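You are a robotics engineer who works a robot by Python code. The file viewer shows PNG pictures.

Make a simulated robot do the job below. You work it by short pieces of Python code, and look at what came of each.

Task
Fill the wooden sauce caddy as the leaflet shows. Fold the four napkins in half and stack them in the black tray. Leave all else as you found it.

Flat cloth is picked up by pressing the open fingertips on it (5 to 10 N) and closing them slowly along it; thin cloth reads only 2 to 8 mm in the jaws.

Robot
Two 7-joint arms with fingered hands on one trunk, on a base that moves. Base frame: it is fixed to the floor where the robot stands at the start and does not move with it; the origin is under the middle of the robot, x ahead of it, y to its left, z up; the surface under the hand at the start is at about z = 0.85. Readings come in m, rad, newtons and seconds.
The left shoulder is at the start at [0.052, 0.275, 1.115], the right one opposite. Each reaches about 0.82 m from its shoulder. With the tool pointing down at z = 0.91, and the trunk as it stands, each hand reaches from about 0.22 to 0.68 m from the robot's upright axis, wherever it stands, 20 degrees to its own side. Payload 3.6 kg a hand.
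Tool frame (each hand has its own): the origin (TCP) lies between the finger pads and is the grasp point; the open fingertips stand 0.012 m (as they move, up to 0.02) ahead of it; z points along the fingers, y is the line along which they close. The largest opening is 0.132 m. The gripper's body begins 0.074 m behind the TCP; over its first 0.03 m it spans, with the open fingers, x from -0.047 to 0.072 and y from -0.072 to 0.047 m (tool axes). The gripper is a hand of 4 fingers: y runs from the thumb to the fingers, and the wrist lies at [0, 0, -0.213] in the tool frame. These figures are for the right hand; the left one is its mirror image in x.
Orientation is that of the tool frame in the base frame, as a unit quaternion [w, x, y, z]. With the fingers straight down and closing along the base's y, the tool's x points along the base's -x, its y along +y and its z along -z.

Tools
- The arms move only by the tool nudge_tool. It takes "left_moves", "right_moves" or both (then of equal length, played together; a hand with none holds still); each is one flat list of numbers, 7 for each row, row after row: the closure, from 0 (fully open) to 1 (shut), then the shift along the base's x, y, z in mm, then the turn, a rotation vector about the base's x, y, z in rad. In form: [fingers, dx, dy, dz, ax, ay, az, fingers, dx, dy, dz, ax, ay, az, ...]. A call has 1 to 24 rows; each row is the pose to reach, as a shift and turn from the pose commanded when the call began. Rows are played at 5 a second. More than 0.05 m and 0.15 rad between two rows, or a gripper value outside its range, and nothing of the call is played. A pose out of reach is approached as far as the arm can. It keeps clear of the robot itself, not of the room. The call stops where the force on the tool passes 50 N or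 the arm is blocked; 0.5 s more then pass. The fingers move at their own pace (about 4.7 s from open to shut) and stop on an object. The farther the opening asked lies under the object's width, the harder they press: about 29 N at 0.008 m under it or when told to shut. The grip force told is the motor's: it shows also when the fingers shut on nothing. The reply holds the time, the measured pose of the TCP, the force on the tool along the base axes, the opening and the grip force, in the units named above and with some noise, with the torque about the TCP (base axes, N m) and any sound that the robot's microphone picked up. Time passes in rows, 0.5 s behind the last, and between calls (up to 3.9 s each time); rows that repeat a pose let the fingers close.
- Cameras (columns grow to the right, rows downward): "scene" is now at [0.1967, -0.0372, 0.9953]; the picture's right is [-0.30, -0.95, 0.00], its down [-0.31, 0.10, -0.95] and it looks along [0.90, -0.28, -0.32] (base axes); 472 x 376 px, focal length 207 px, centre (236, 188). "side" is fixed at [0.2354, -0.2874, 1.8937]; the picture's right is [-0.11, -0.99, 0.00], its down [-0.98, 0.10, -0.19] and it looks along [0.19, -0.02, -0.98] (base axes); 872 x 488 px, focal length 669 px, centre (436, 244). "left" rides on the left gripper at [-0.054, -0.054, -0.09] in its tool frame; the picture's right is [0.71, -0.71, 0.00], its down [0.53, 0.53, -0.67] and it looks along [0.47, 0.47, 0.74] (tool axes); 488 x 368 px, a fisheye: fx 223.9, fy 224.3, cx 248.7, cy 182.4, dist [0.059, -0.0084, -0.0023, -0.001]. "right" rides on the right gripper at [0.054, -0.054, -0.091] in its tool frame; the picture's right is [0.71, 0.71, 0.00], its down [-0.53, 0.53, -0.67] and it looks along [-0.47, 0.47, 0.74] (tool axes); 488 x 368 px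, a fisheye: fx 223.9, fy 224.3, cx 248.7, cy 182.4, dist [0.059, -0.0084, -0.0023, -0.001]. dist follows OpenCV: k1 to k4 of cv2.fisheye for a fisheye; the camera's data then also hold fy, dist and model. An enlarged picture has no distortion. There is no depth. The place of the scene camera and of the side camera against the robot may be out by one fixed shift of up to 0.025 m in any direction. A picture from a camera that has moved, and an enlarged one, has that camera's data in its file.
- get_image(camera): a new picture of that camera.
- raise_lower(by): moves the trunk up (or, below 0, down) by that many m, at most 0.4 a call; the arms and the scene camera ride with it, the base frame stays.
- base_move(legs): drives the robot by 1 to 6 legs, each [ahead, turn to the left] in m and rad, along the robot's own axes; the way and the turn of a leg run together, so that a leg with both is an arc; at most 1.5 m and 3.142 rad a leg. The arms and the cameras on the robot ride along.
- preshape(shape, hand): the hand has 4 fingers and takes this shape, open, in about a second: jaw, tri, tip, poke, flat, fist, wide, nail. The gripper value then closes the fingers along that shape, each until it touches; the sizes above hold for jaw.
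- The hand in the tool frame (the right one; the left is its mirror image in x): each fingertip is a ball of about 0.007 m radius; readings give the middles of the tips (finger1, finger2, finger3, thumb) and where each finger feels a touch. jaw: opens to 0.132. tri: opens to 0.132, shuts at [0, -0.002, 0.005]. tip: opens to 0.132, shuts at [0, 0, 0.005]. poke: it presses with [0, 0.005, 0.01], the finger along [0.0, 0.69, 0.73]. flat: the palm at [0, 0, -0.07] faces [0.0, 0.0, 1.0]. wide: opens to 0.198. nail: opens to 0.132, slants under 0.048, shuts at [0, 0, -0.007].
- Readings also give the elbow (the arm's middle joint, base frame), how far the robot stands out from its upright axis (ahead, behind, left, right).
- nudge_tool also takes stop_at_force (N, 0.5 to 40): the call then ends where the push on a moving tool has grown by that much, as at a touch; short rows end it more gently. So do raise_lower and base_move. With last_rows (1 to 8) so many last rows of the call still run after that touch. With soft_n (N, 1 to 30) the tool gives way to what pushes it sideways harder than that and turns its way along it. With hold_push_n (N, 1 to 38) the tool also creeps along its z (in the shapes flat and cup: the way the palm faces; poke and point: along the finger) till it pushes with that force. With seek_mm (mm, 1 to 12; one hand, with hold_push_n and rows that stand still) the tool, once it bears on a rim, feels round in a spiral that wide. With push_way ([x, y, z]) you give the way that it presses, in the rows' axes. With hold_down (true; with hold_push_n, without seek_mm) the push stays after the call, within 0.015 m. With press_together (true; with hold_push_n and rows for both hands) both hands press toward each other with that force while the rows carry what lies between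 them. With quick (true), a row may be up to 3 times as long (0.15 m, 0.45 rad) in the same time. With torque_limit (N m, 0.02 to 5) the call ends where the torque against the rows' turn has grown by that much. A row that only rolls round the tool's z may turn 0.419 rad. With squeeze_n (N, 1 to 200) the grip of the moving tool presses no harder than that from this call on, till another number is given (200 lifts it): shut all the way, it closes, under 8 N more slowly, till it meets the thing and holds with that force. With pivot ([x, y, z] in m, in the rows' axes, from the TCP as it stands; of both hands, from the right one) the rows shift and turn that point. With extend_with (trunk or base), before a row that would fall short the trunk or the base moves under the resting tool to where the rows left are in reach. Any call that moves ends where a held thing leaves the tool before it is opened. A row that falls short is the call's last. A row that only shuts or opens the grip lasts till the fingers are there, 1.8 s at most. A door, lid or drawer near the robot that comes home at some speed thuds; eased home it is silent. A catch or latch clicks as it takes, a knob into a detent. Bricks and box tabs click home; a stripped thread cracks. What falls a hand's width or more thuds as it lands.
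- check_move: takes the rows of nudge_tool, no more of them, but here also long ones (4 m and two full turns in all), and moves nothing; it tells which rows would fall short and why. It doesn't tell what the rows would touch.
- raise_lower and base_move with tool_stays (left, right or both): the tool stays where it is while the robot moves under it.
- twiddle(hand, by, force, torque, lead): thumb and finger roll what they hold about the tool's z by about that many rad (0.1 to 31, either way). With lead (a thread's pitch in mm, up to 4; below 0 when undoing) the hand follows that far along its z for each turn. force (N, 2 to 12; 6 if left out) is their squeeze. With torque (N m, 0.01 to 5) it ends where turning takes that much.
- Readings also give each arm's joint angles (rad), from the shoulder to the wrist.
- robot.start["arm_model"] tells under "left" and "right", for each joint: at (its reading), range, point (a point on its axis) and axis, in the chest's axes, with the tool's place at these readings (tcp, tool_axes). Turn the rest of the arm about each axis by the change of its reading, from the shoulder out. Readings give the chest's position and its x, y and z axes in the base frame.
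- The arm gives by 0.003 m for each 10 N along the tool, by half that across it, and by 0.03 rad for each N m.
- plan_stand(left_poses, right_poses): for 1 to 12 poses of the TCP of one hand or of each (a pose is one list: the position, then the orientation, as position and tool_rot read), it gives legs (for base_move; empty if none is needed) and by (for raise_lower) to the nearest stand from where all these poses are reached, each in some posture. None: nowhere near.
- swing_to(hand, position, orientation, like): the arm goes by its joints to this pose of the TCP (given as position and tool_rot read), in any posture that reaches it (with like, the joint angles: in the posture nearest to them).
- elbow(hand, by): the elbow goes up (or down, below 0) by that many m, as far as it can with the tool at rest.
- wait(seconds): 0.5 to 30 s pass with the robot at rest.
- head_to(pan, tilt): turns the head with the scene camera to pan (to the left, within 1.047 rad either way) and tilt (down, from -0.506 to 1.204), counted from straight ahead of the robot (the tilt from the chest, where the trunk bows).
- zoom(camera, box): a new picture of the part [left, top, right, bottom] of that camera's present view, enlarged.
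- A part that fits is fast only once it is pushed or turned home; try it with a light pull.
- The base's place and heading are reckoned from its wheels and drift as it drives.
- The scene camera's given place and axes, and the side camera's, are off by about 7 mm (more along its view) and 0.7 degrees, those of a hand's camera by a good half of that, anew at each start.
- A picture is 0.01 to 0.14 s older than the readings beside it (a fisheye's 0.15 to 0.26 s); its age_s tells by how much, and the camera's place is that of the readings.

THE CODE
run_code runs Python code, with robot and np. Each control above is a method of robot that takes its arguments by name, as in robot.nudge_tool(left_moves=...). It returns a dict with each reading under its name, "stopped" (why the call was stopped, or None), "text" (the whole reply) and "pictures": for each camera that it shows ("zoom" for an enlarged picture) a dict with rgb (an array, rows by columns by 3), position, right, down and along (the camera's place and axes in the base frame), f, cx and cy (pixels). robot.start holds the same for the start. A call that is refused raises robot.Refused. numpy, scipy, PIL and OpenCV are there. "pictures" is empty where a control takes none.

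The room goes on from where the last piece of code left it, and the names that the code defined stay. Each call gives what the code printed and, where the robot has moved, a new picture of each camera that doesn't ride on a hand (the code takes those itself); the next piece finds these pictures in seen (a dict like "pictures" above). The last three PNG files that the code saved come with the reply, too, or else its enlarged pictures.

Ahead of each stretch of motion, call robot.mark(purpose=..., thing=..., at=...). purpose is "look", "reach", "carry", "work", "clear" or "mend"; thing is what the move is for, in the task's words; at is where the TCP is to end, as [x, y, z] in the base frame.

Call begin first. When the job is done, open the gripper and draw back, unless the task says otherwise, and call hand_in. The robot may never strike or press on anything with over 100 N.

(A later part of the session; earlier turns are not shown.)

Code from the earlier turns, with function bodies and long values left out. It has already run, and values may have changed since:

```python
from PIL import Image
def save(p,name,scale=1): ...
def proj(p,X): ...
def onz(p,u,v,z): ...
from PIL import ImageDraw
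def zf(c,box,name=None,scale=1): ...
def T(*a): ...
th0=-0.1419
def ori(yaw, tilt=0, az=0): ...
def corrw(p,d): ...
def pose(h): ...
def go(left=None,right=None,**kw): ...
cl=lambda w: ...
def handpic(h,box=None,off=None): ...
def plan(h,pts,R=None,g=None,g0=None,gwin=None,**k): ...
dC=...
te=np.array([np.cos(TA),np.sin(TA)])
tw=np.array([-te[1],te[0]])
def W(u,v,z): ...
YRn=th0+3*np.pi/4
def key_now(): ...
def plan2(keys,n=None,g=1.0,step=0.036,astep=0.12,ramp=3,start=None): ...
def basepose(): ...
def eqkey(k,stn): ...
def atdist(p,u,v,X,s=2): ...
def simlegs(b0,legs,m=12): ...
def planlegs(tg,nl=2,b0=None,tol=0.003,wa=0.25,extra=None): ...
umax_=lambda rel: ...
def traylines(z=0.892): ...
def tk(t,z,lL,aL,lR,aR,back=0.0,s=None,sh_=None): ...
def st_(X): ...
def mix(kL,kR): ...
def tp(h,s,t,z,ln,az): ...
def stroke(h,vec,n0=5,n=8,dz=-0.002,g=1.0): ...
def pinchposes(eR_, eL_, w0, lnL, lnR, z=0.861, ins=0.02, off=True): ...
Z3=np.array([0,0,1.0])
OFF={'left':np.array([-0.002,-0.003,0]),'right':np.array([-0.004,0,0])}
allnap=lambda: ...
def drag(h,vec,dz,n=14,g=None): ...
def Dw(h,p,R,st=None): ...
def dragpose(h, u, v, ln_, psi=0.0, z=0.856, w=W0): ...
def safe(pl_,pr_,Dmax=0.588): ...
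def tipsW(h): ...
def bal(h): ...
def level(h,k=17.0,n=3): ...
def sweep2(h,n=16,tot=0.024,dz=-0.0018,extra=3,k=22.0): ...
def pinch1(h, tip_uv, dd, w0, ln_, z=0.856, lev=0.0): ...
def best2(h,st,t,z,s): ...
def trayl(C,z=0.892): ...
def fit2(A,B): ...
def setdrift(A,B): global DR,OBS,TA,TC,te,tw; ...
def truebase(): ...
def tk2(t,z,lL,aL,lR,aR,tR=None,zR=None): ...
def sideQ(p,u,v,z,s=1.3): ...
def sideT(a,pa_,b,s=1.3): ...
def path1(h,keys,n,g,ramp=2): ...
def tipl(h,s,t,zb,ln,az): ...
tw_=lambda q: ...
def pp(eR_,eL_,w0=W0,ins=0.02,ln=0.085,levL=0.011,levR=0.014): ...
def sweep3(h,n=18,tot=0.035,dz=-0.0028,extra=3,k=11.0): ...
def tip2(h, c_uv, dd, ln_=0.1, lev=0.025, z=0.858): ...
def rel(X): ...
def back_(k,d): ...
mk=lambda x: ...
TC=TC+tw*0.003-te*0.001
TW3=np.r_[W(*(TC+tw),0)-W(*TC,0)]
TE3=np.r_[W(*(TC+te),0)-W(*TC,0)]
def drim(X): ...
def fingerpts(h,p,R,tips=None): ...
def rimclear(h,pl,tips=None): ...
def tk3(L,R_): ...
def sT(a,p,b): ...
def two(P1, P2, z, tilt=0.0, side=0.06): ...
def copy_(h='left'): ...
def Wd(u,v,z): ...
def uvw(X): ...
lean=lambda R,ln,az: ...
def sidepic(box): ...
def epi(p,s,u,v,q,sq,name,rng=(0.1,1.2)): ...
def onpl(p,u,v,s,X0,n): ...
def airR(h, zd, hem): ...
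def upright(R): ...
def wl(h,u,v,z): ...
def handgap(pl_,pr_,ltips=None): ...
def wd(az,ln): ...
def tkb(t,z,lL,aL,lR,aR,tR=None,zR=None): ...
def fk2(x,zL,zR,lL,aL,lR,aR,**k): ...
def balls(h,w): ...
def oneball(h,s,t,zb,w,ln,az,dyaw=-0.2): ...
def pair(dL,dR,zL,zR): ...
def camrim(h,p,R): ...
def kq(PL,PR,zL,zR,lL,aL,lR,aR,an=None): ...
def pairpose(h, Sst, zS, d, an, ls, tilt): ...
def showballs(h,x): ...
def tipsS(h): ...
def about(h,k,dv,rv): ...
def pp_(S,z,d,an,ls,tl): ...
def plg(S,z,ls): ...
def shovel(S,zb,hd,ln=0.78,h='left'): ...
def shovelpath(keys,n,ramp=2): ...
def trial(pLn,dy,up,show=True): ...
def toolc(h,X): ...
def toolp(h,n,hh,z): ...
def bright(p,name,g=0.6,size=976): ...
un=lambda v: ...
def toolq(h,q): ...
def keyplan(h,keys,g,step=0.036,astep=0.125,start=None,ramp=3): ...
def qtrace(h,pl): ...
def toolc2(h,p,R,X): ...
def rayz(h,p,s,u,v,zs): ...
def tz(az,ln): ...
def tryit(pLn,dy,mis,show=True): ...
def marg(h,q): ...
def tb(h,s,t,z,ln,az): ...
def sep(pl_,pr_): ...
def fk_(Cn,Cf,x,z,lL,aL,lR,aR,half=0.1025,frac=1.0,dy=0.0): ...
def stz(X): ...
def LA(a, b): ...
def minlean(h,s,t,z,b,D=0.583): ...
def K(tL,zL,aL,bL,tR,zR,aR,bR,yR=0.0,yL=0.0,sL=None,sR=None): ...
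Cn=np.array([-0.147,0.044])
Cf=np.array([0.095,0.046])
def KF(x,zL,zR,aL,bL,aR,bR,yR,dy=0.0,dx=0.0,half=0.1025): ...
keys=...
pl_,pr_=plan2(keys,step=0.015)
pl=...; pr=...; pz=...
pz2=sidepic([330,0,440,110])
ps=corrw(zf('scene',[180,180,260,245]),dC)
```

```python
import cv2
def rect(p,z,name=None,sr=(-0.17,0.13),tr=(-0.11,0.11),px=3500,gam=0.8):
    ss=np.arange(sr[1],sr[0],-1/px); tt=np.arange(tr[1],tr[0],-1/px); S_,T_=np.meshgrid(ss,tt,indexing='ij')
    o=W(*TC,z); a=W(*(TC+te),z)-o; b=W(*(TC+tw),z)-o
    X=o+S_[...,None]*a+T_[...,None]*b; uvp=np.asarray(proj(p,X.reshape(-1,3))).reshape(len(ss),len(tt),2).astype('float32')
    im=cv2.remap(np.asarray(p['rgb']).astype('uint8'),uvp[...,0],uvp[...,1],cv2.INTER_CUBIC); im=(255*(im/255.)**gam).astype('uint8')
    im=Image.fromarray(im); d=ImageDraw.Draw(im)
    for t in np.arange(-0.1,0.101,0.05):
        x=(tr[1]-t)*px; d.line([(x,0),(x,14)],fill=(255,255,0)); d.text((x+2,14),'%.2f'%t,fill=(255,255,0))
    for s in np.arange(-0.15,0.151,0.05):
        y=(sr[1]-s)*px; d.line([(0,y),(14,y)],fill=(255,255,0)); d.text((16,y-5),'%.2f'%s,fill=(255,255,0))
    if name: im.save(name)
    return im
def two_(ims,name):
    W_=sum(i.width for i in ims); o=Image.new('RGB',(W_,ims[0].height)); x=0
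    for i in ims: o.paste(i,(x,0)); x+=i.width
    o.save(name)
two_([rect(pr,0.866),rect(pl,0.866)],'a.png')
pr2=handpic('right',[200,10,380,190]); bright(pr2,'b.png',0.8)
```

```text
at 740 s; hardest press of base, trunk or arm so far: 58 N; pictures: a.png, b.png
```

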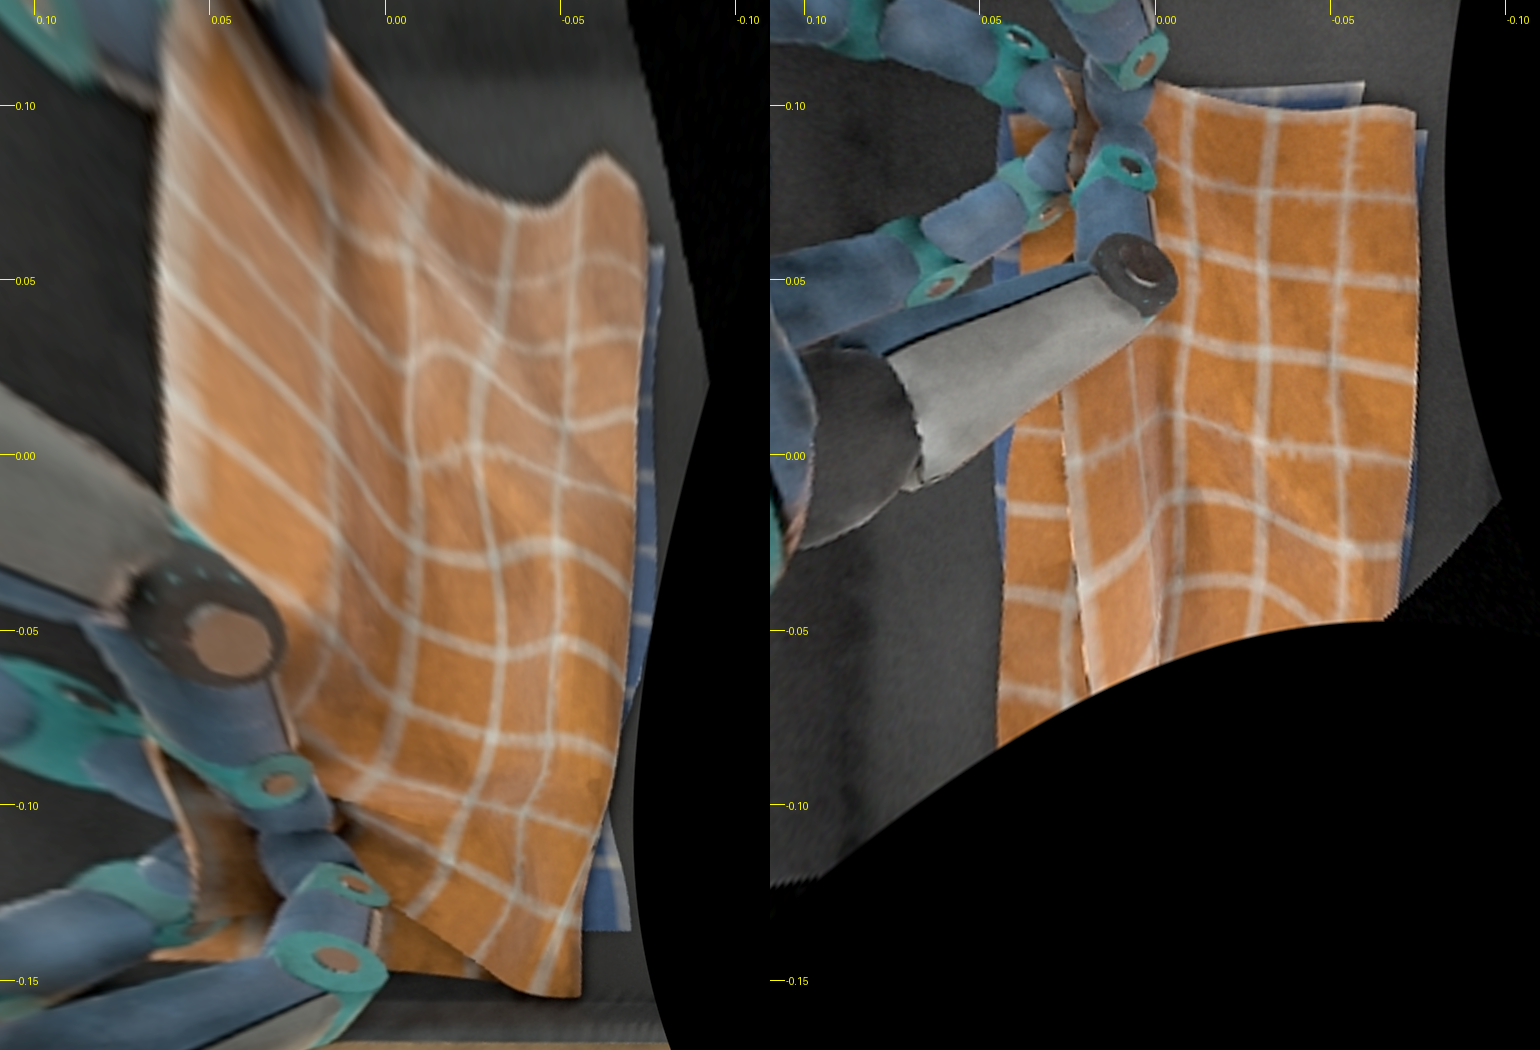

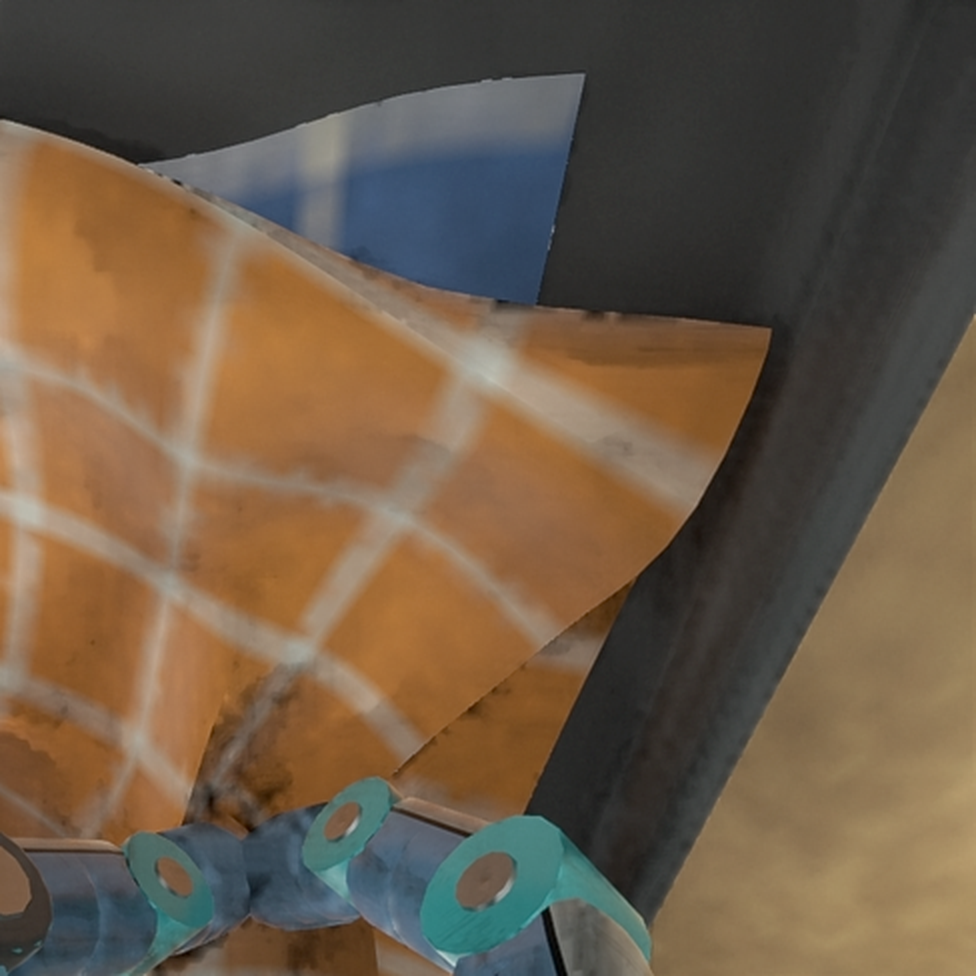

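```python
k0=KF(-0.029,0.880,0.881,0.29,-0.44,0.35,0.14,0.0,0.013,dx=-0.004)
k1=KF(-0.002,0.878,0.879,0.27,-0.40,0.33,0.34,0.0,0.016,half=0.100)
a_,b_=plan2([k0],n=2); g=cl(0.018)
a_+=[(g,k0[0],k0[1])]*4; b_+=[(g,k0[2],k0[3])]*4
c_,d_=plan2([k1],g=g,n=7,start=k0); pl_=a_+c_; pr_=b_+d_
print(rimclear('left',pl_,balls('left',0.018)),rimclear('right',pr_,balls('right',0.018)),handgap(pl_,pr_).min()); ok=safe(pl_,pr_)
print([stz(x) for x in fingerpts('right',k1[2],k1[3],balls('right',0.018))[::7]],[stz(x) for x in fingerpts('left',k1[0],k1[1],balls('left',0.018))[::7]])
```

```text
[0.033 0.029 0.029 0.029 0.029 0.029 0.028 0.025 0.02  0.015 0.01  0.008 0.006] [ 0.    -0.002 -0.002 -0.002 -0.002 -0.002 -0.002 -0.002 -0.002 -0.002 -0.001  0.     0.001] 0.103
left Dmax 0.578 q2min 0.61 clear [0.209 0.268 0.304 0.082] g 1.0 0.86
right Dmax 0.567 q2min 0.07 clear [0.084 0.098 0.176 0.08 ] g 1.0 0.86
every row is in reach
[array([-0.119,  0.033,  0.869]), array([-0.12 ,  0.054,  0.876]), array([-0.099,  0.053,  0.884]), array([-0.098,  0.032,  0.876])] [array([0.101, 0.033, 0.883]), array([0.102, 0.054, 0.874]), array([0.08 , 0.052, 0.868]), array([0.079, 0.032, 0.877])]
at 740 s; hardest press of base, trunk or arm so far: 58 N; pictures: scene, side
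```

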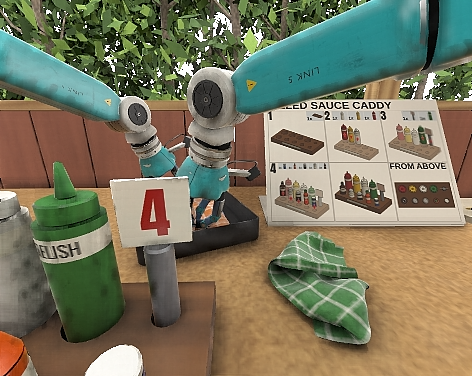

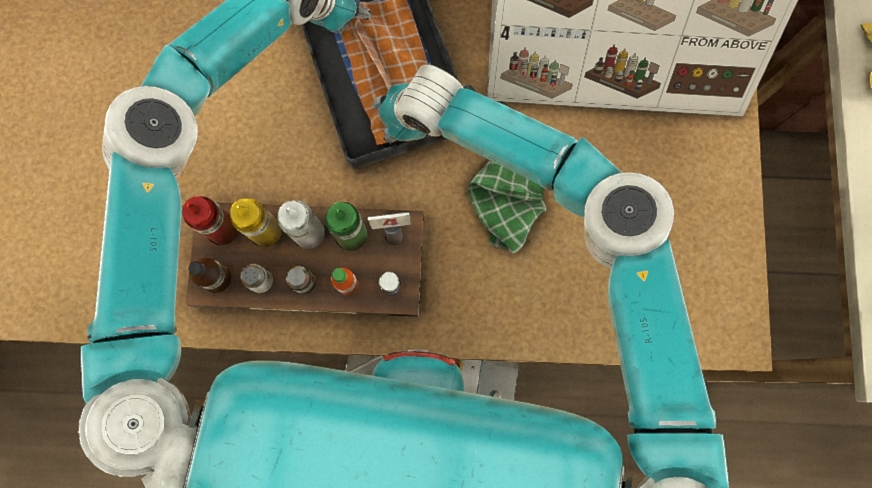

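```python
k0=KF(-0.030,0.884,0.886,0.29,-0.44,0.35,0.15,0.0,0.013,dx=-0.003)
g=cl(0.018); a_=[(1.0,k0[0],k0[1])]+[(g,k0[0],k0[1])]*4; b_=[(1.0,k0[2],k0[3])]+[(g,k0[2],k0[3])]*4
robot.mark(purpose='clear',thing='orange napkin',at=list(k0[2]))
go(a_,b_)
pr=handpic('right',[150,60,370,240]); bright(pr,'b.png',0.8)
pl=handpic('left',[170,80,400,260]); bright(pl,'c.png',0.8)
pz=sidepic([330,0,440,110]); save(pz,'a.png',1.3)
```

```text
left t 741.6 pos [0.8438, -0.1746, 0.8857] zdir [ 0.387 -0.318 -0.865] yaw -0.508 F [-0.6, 0.6, 0.5] w 0.0173 grip 0.0 q [1.477, 0.632, -1.756, 0.836, -1.187, 0.668, -1.426]
right t 741.6 pos [0.6513, -0.2424, 0.888] zdir [ 0.287  0.235 -0.929] yaw 1.056 F [-0.4, 0.3, -0.4] w 0.0171 grip 0.0 q [1.55, 0.117, -1.491, 1.007, -1.663, 0.981, 1.499]
left joints allow a turn about the tool's z of: [1.571, -4.887]
right joints allow a turn about the tool's z of: [1.571, -4.363]
hardest press of base, trunk or arm so far: 58 N
stops so far: 2
at 742 s; hardest press of base, trunk or arm so far: 58 N; pictures: scene, side, b.png, c.png, a.png
```

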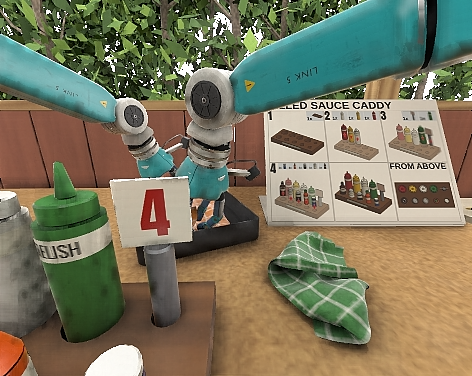

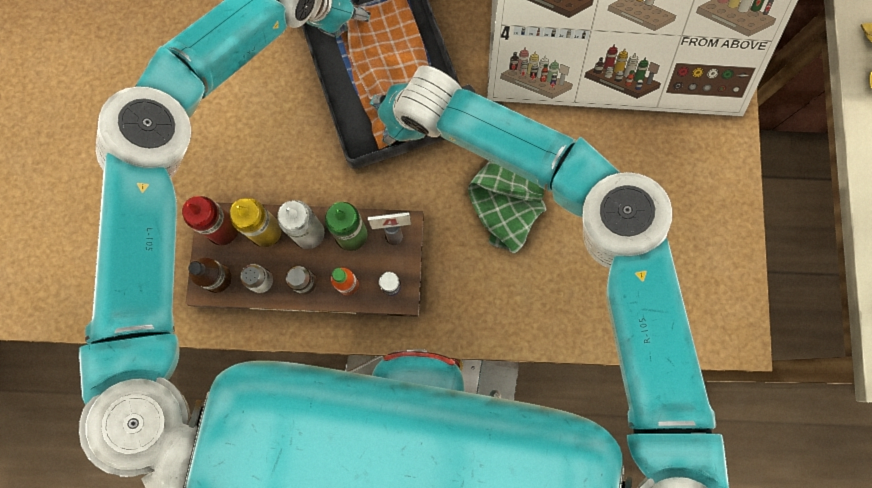

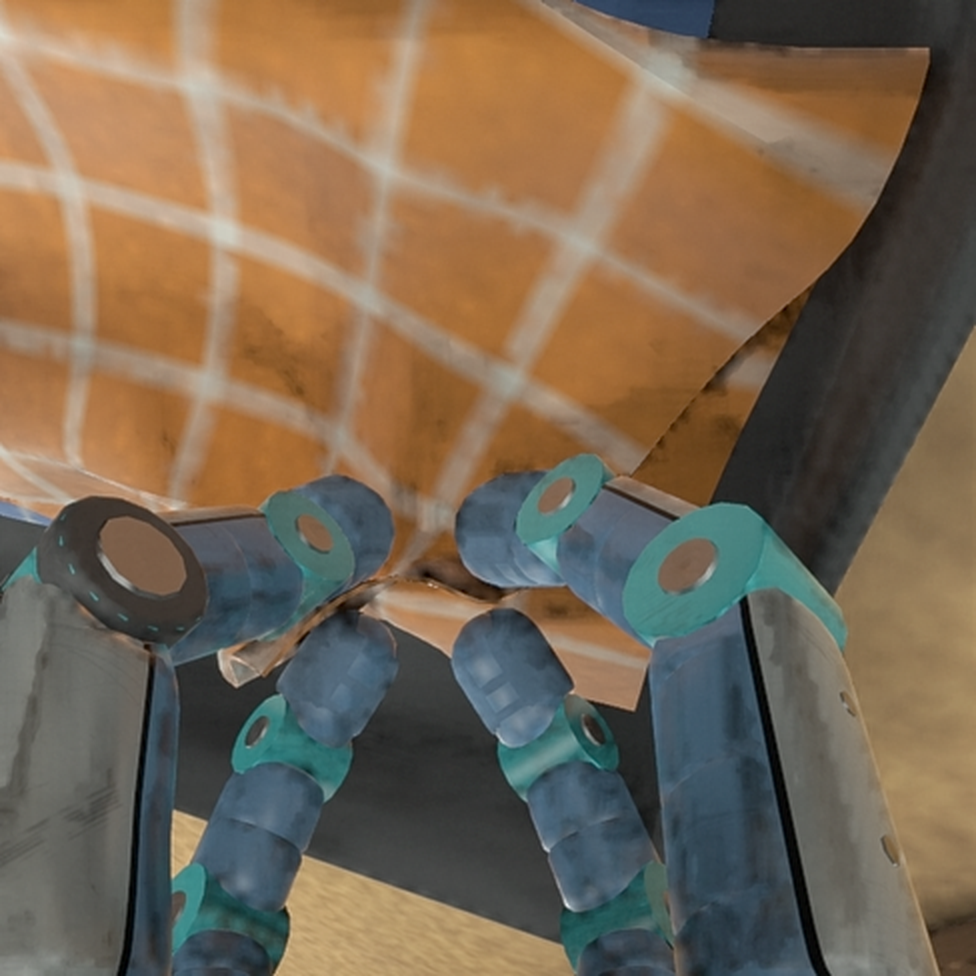

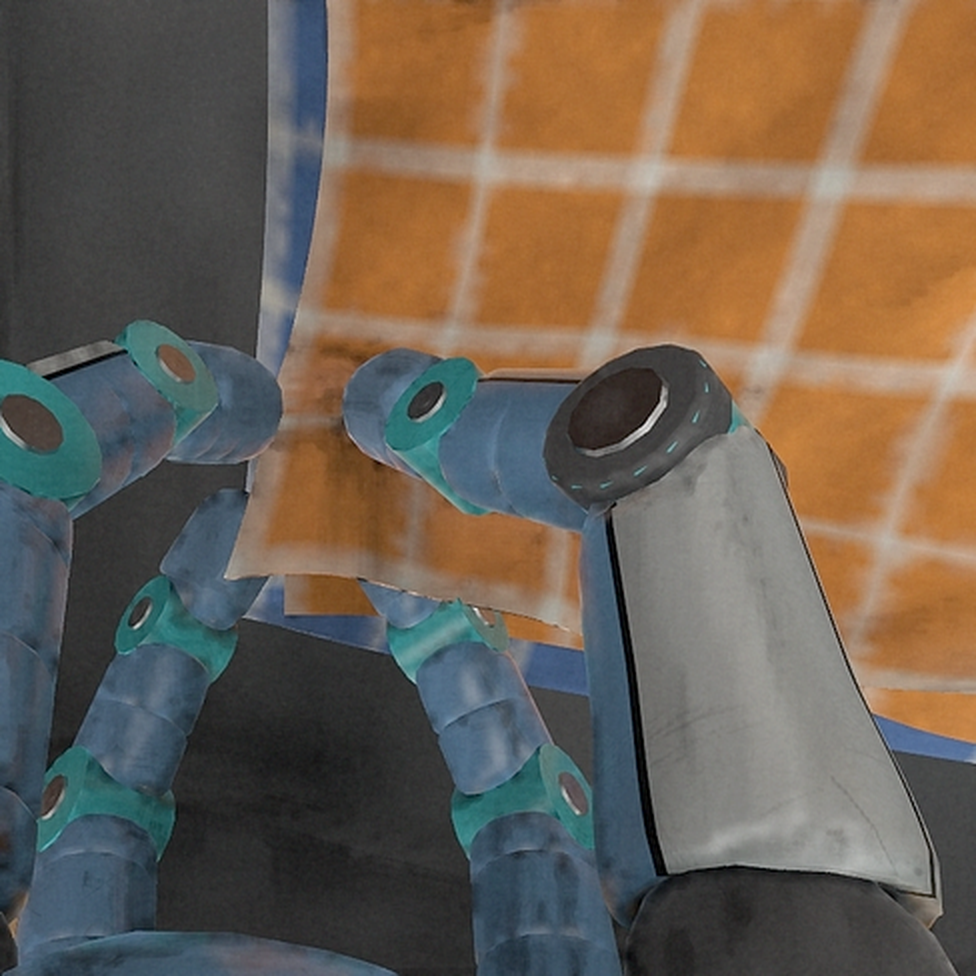

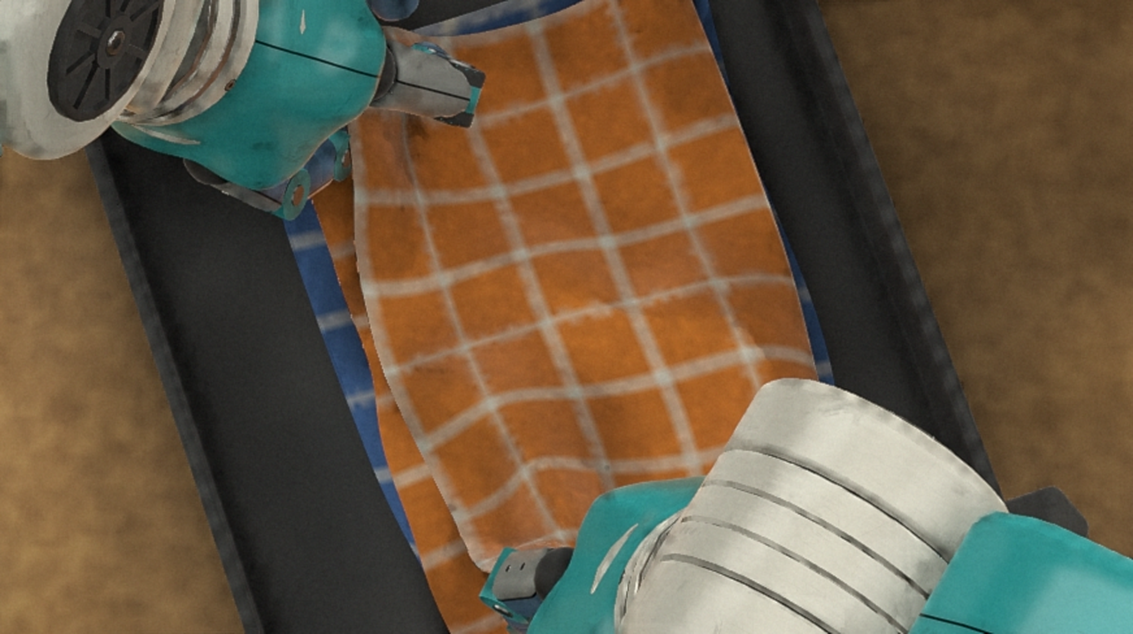

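```python
k1=KF(0.001,0.884,0.884,0.27,-0.40,0.33,0.36,0.0,0.014,half=0.1015,dx=-0.002)
pl_,pr_=plan2([k1],g=g,n=7)
print(rimclear('left',pl_,balls('left',0.018)),rimclear('right',pr_,balls('right',0.018)))
if safe(pl_,pr_):
    go(pl_,pr_)
    pr=handpic('right',[150,20,370,240]); bright(pr,'b.png',0.8)
    pl=handpic('left',[170,40,400,260]); bright(pl,'c.png',0.8)
    pz=sidepic([310,0,480,170]); save(pz,'a.png',1.3)
```

```text
[0.03  0.026 0.021 0.015 0.009 0.005 0.004] [ 0.002  0.001  0.    -0.001 -0.002 -0.002 -0.002]
left Dmax 0.575 q2min 0.63 clear [0.209 0.267 0.303 0.086] g 0.86 0.86
right Dmax 0.563 q2min 0.09 clear [0.087 0.094 0.173 0.084] g 0.86 0.86
every row is in reach
left t 743.5 pos [0.8357, -0.1456, 0.8853] zdir [ 0.357 -0.303 -0.884] yaw -0.511 F [-0.5, 0.1, 0.4] w 0.0173 grip 0.1 q [1.475, 0.709, -1.759, 0.911, -1.185, 0.696, -1.443]
right t 743.5 pos [0.6439, -0.2114, 0.8855] zdir [ 0.203  0.424 -0.883] yaw 1.083 F [-0.2, -0.2, -0.4] w 0.0171 grip 0.0 q [1.466, 0.094, -1.379, 0.937, -1.541, 0.925, 1.342]
left joints allow a turn about the tool's z of: [1.571, -4.887]
right joints allow a turn about the tool's z of: [1.571, -4.189]
hardest press of base, trunk or arm so far: 58 N
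stops so far: 2
at 743 s; hardest press of base, trunk or arm so far: 58 N; pictures: scene, side, b.png, c.png, a.png
```

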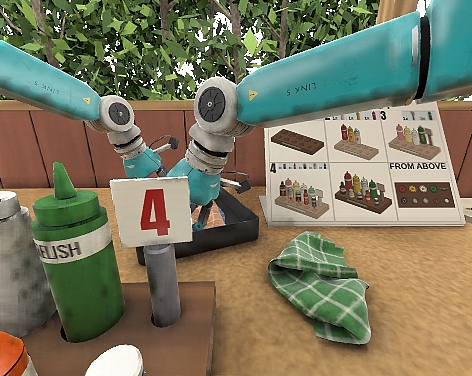

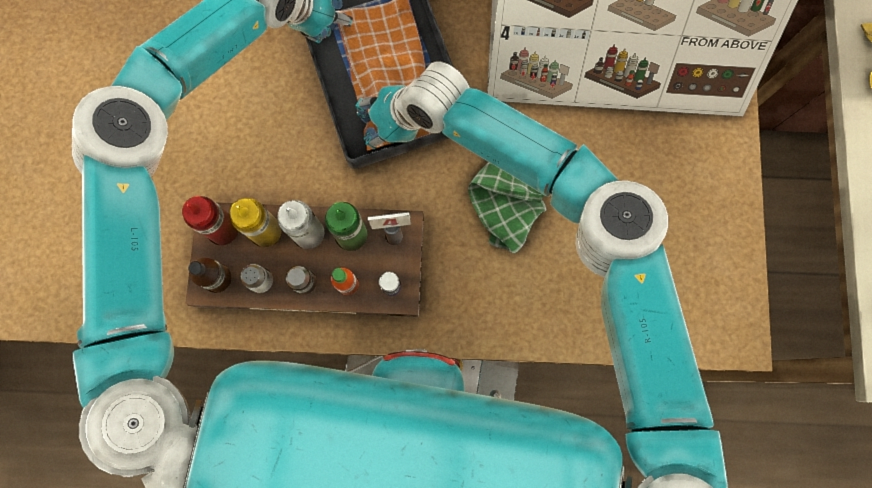

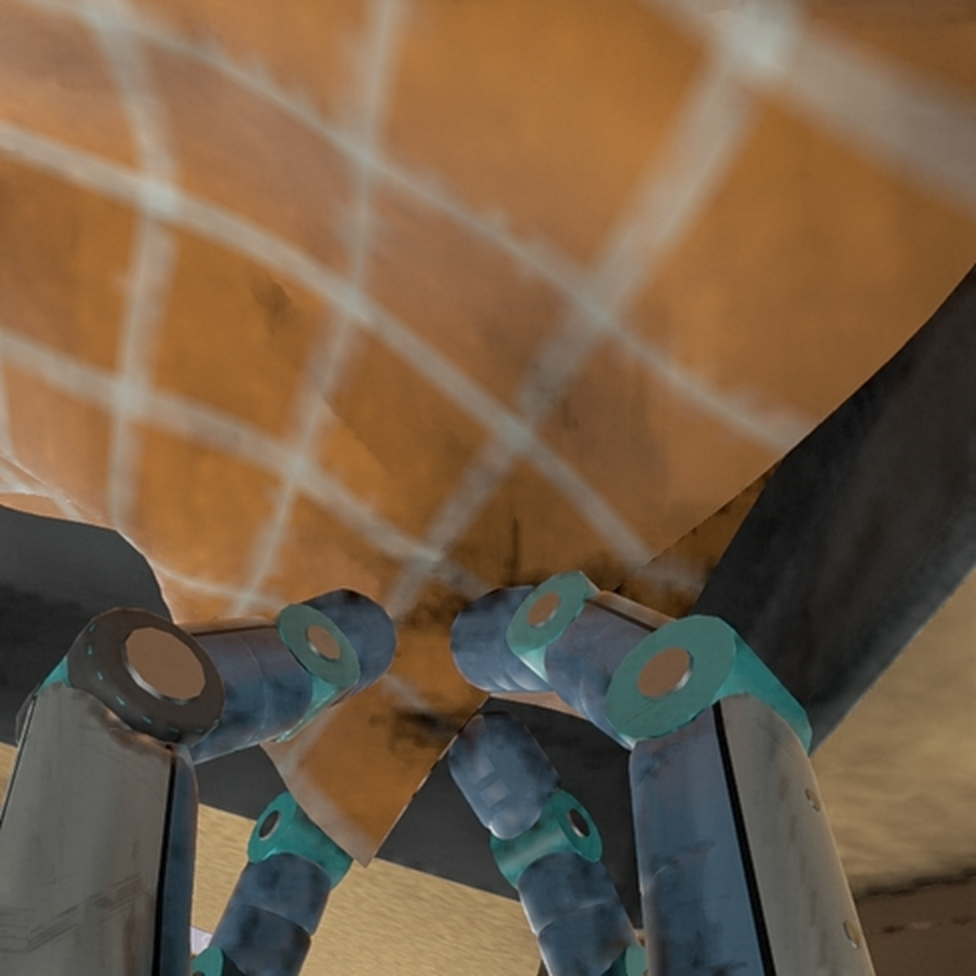

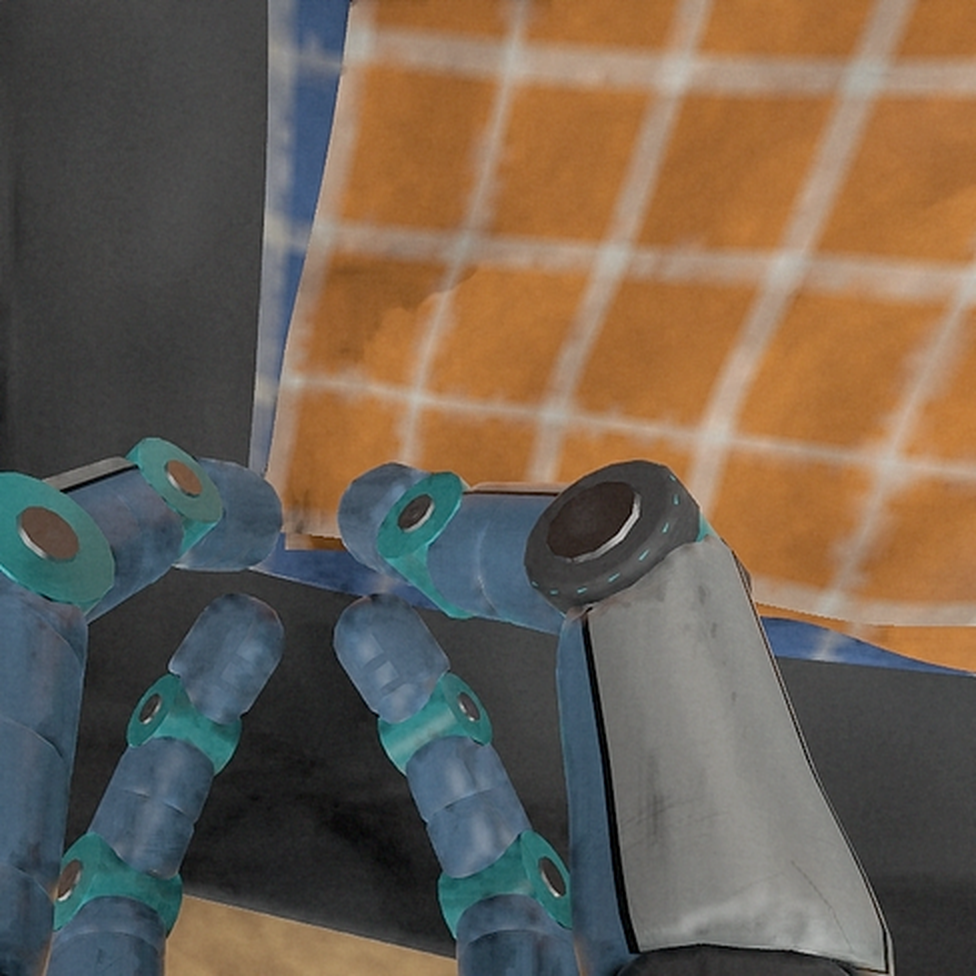

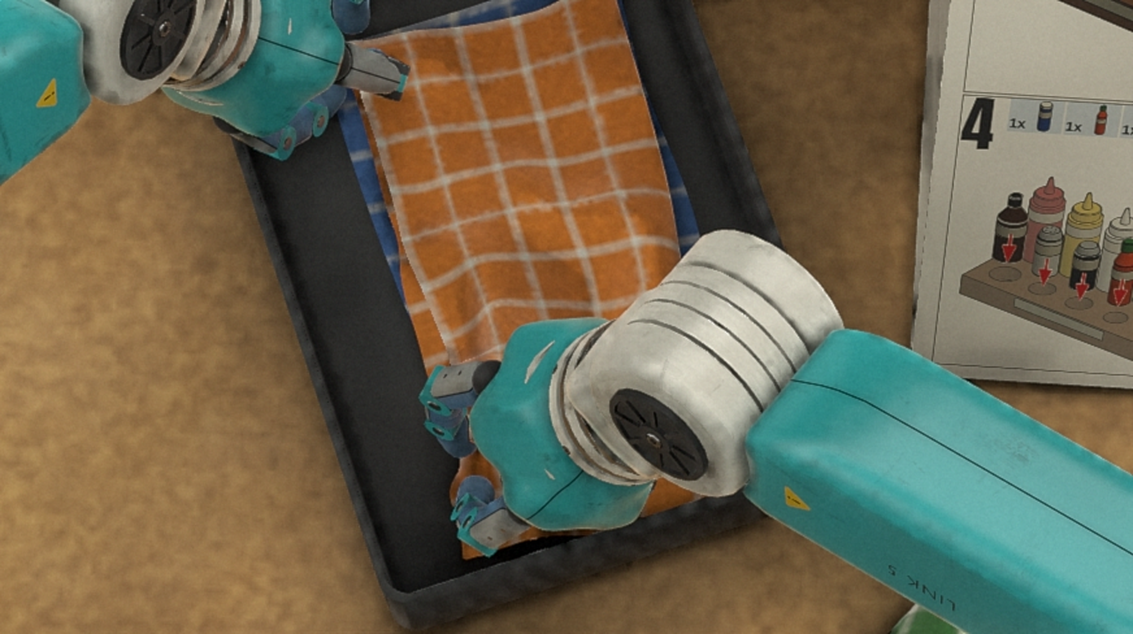

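```python
pR,RR=pose('right'); pL,RL=pose('left')
pr_=plan('right',[pR-0.008*TE3+0.005*TW3+0.008*Z3,pR-0.026*TE3+0.008*TW3+0.022*Z3],RR,g,n=7)
pl_=plan('left',[pL+0.05*Z3+0.006*TW3-0.01*TE3],RL,g,n=7)
print(rimclear('right',pr_,balls('right',0.018)))
if safe(pl_,pr_):
    go(pl_,pr_)
    pr=handpic('right',[130,20,370,260]); bright(pr,'b.png',0.8)
    pz=sidepic([310,0,480,170]); save(pz,'a.png',1.3)
```

```text
[-0.003 -0.002 -0.002  0.    -0.001  0.001  0.   ]
left Dmax 0.567 q2min 0.71 clear [0.209 0.256 0.296 0.093] g 0.86 0.86
right Dmax 0.561 q2min 0.1 clear [0.076 0.068 0.148 0.083] g 0.86 0.86
every row is in reach
left t 745.4 pos [0.8242, -0.1421, 0.9354] zdir [ 0.357 -0.303 -0.884] yaw -0.511 F [-0.5, 0.5, 0.3] w 0.0173 grip 0.1 q [1.592, 0.81, -1.817, 1.077, -1.182, 0.717, -1.354]
right t 745.4 pos [0.6168, -0.2111, 0.9083] zdir [ 0.206  0.423 -0.882] yaw 1.082 F [-0.4, 0.1, -0.7] w 0.0173 grip 0.0 q [1.506, 0.19, -1.41, 1.166, -1.583, 0.92, 1.518]
left joints allow a turn about the tool's z of: [1.571, -4.887]
right joints allow a turn about the tool's z of: [1.396, -4.363]
hardest press of base, trunk or arm so far: 58 N
stops so far: 2
at 745 s; hardest press of base, trunk or arm so far: 58 N; pictures: scene, side, b.png, a.png
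```

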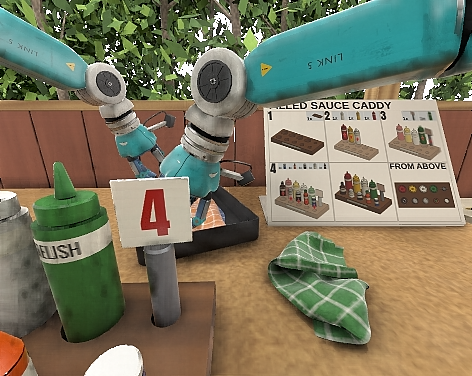

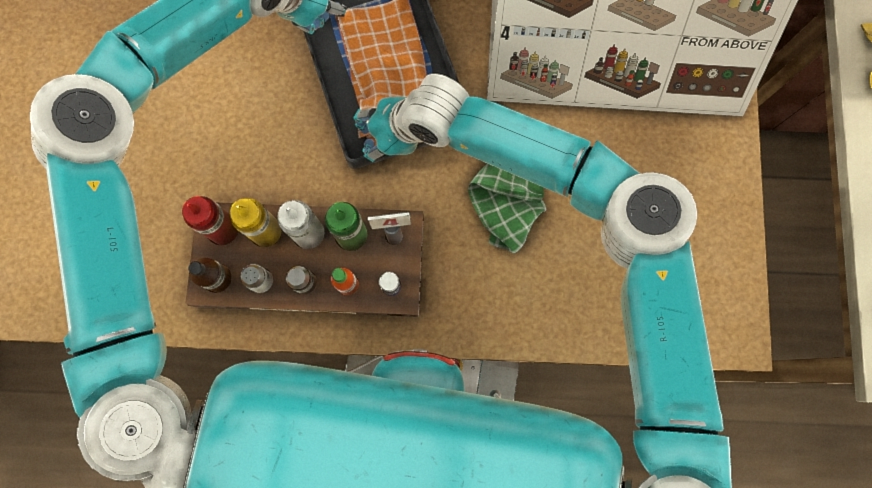

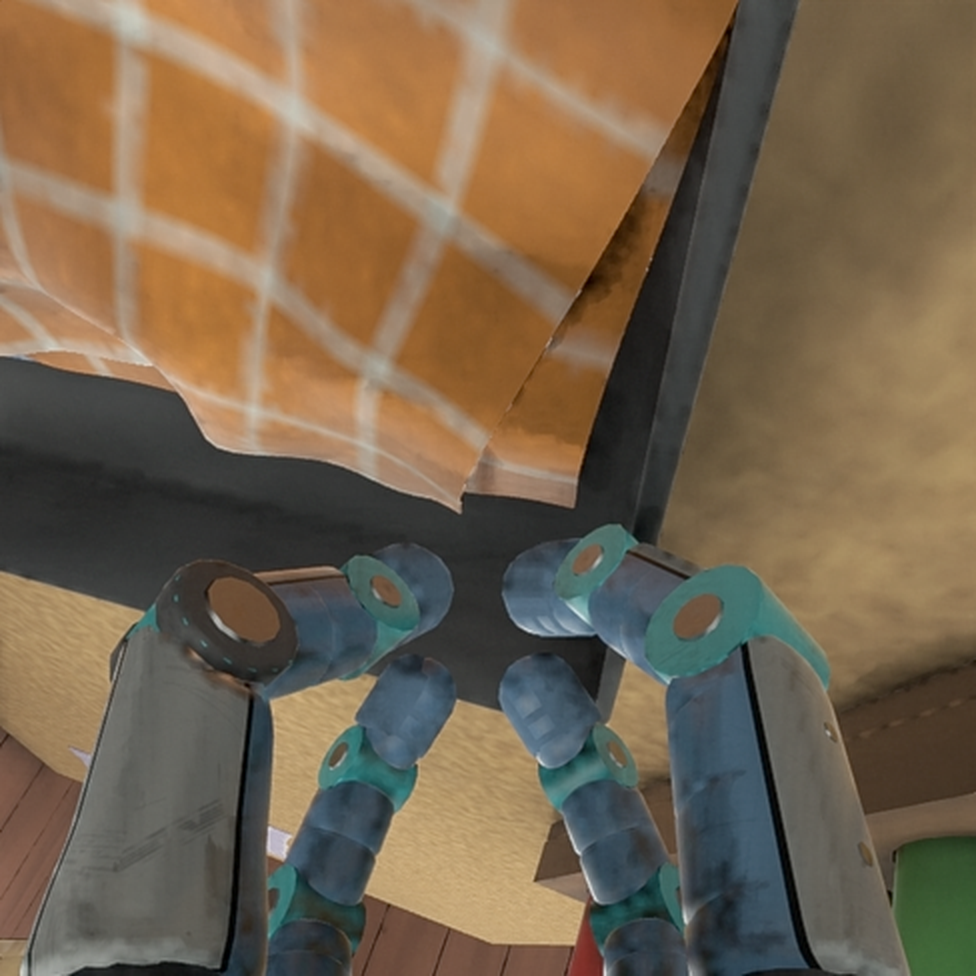

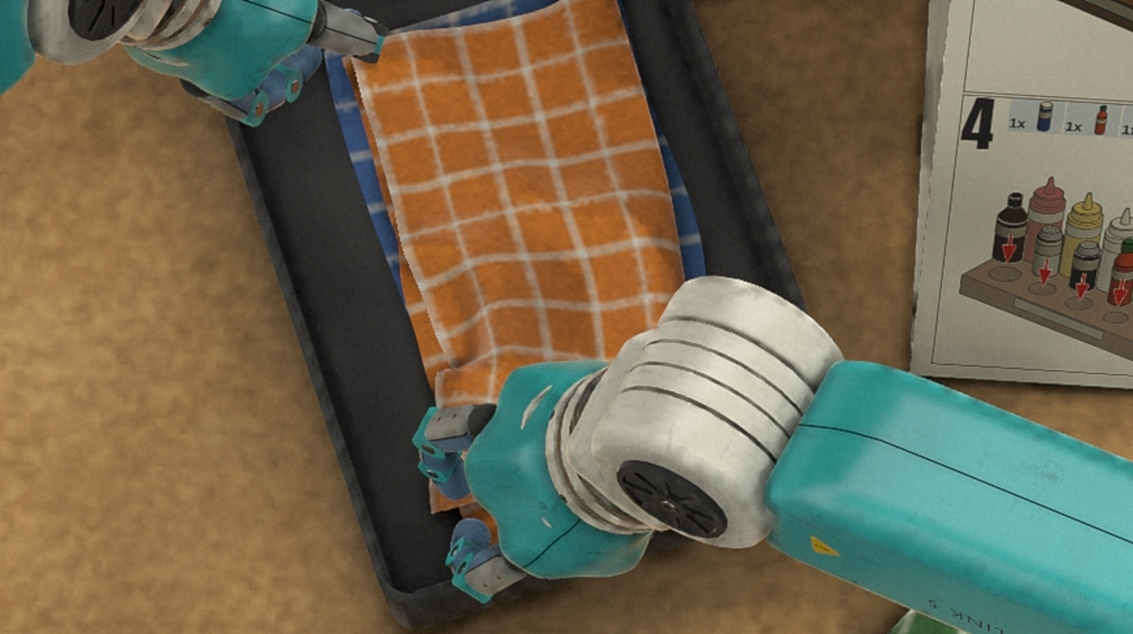

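```python
pR,RR=pose('right'); pL,RL=pose('left')
tR=wl('right',0.52,-0.47,1.03); RrN=ori(YRn+0.2,0.35,th0+0.9)
pr_=plan('right',[pR+0.06*Z3,pR+0.11*Z3-0.06*TW3,tR],RrN,cl(0.04),rwin=(0.15,1))
tL=wl('left',0.63,-0.05,1.16); RlN=ori(0.4,0.55,th0-0.5)
pl_=plan('left',[pL+0.08*Z3-0.02*TE3,tL],RlN,cl(0.04),n=len(pr_),rwin=(0.15,1))
print(len(pr_),handgap(pl_,pr_).min())
if safe(pl_,pr_):
    go(pl_,pr_)
    pz=sidepic([290,0,600,260]); save(pz,'a.png',1.6)
    pl=handpic('left'); save(pl,'b.png',2)
    pr=handpic('right'); save(pr,'c.png',2)
```

```text
15 0.115
left Dmax 0.546 q2min 0.81 clear [0.179 0.16  0.286 0.135] g 0.7 0.7
right Dmax 0.532 q2min 0.2 clear [0.077 0.068 0.148 0.09 ] g 0.7 0.7
every row is in reach
left t 748.9 pos [0.6327, -0.1091, 1.1605] zdir [ 0.413 -0.307 -0.858] yaw 0.325 F [-0.5, 0.0, 0.3] w 0.0387 grip 0.0 q [2.299, 1.375, -1.979, 2.019, -1.292, 0.93, 0.049]
right t 748.9 pos [0.4892, -0.5212, 1.0294] zdir [ 0.249  0.234 -0.94 ] yaw 2.423 F [-0.1, 0.1, -0.7] w 0.0387 grip 0.0 q [1.452, 1.243, -1.23, 2.105, -1.48, 1.189, 0.119]
left joints allow a turn about the tool's z of: [2.967, -3.142]
right joints allow a turn about the tool's z of: [2.793, -3.142]
hardest press of base, trunk or arm so far: 58 N
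stops so far: 2
at 749 s; hardest press of base, trunk or arm so far: 58 N; pictures: scene, side, a.png, b.png, c.png
```

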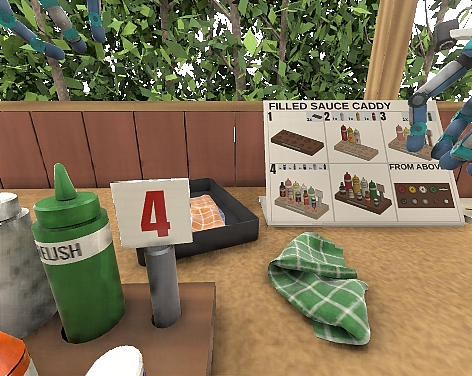

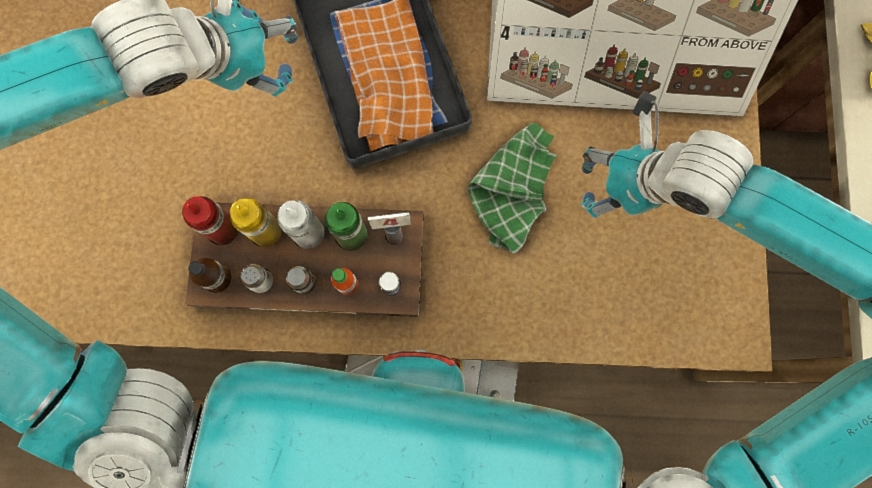

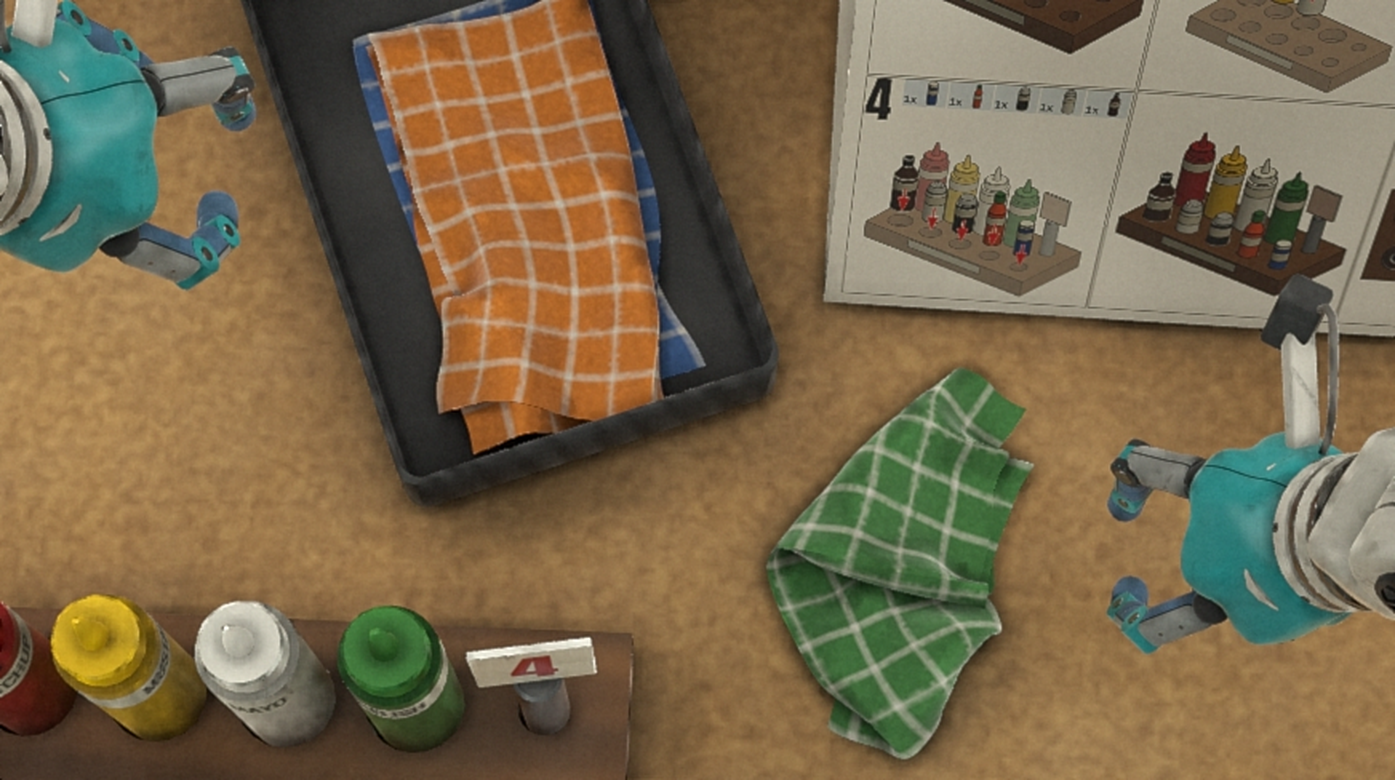

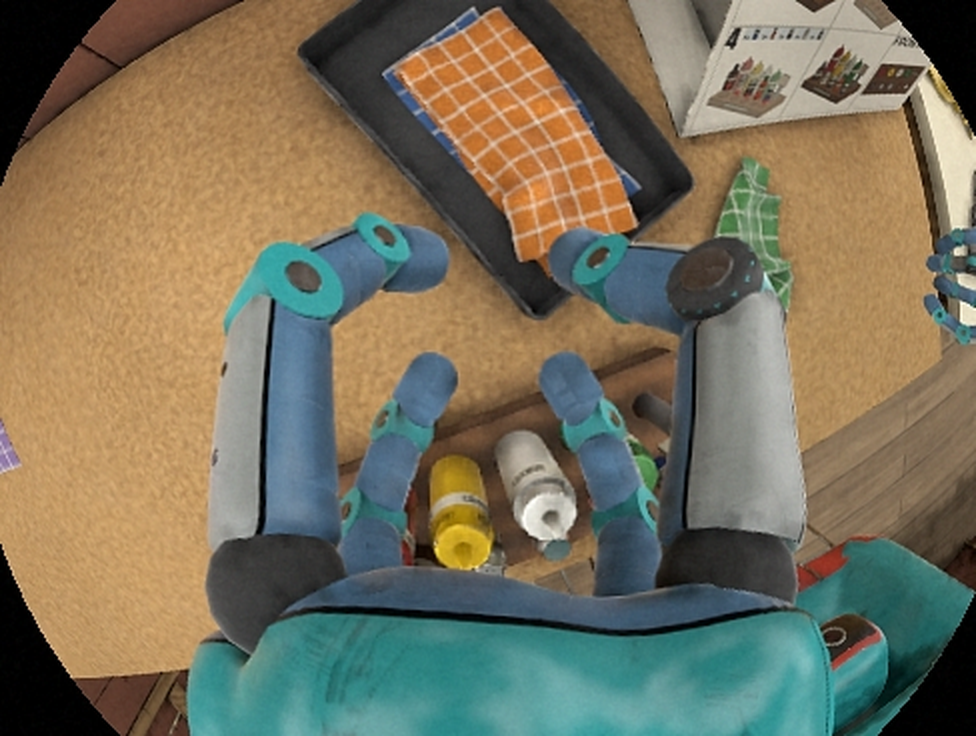

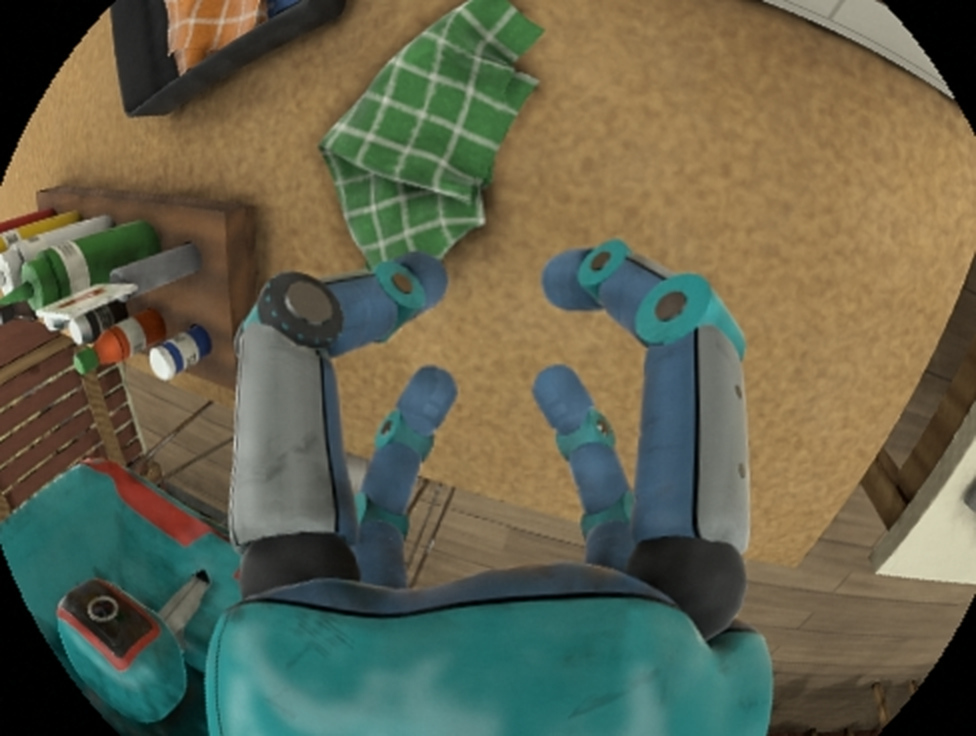

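```python
print(np.linalg.norm(st_(T((pz,1.6,438,413),(pl,2,517,262))[0])-st_(onz(pz,474/1.6,456/1.6,0.858))),stz(T((pz,1.6,438,413),(pl,2,517,262))[0]))
pz=sidepic([440,110,600,262]); bright(pz,'a.png',0.8,1500)
pr=handpic('right',[145,0,295,150]); bright(pr,'b.png',0.8)
ps=corrw(zf('scene',[255,220,385,355]),dC); bright(ps,'c.png',0.8)
```

```text
0.033385625649371926 [-0.112  0.075  0.852]
at 749 s; hardest press of base, trunk or arm so far: 58 N; pictures: a.png, b.png, c.png
```

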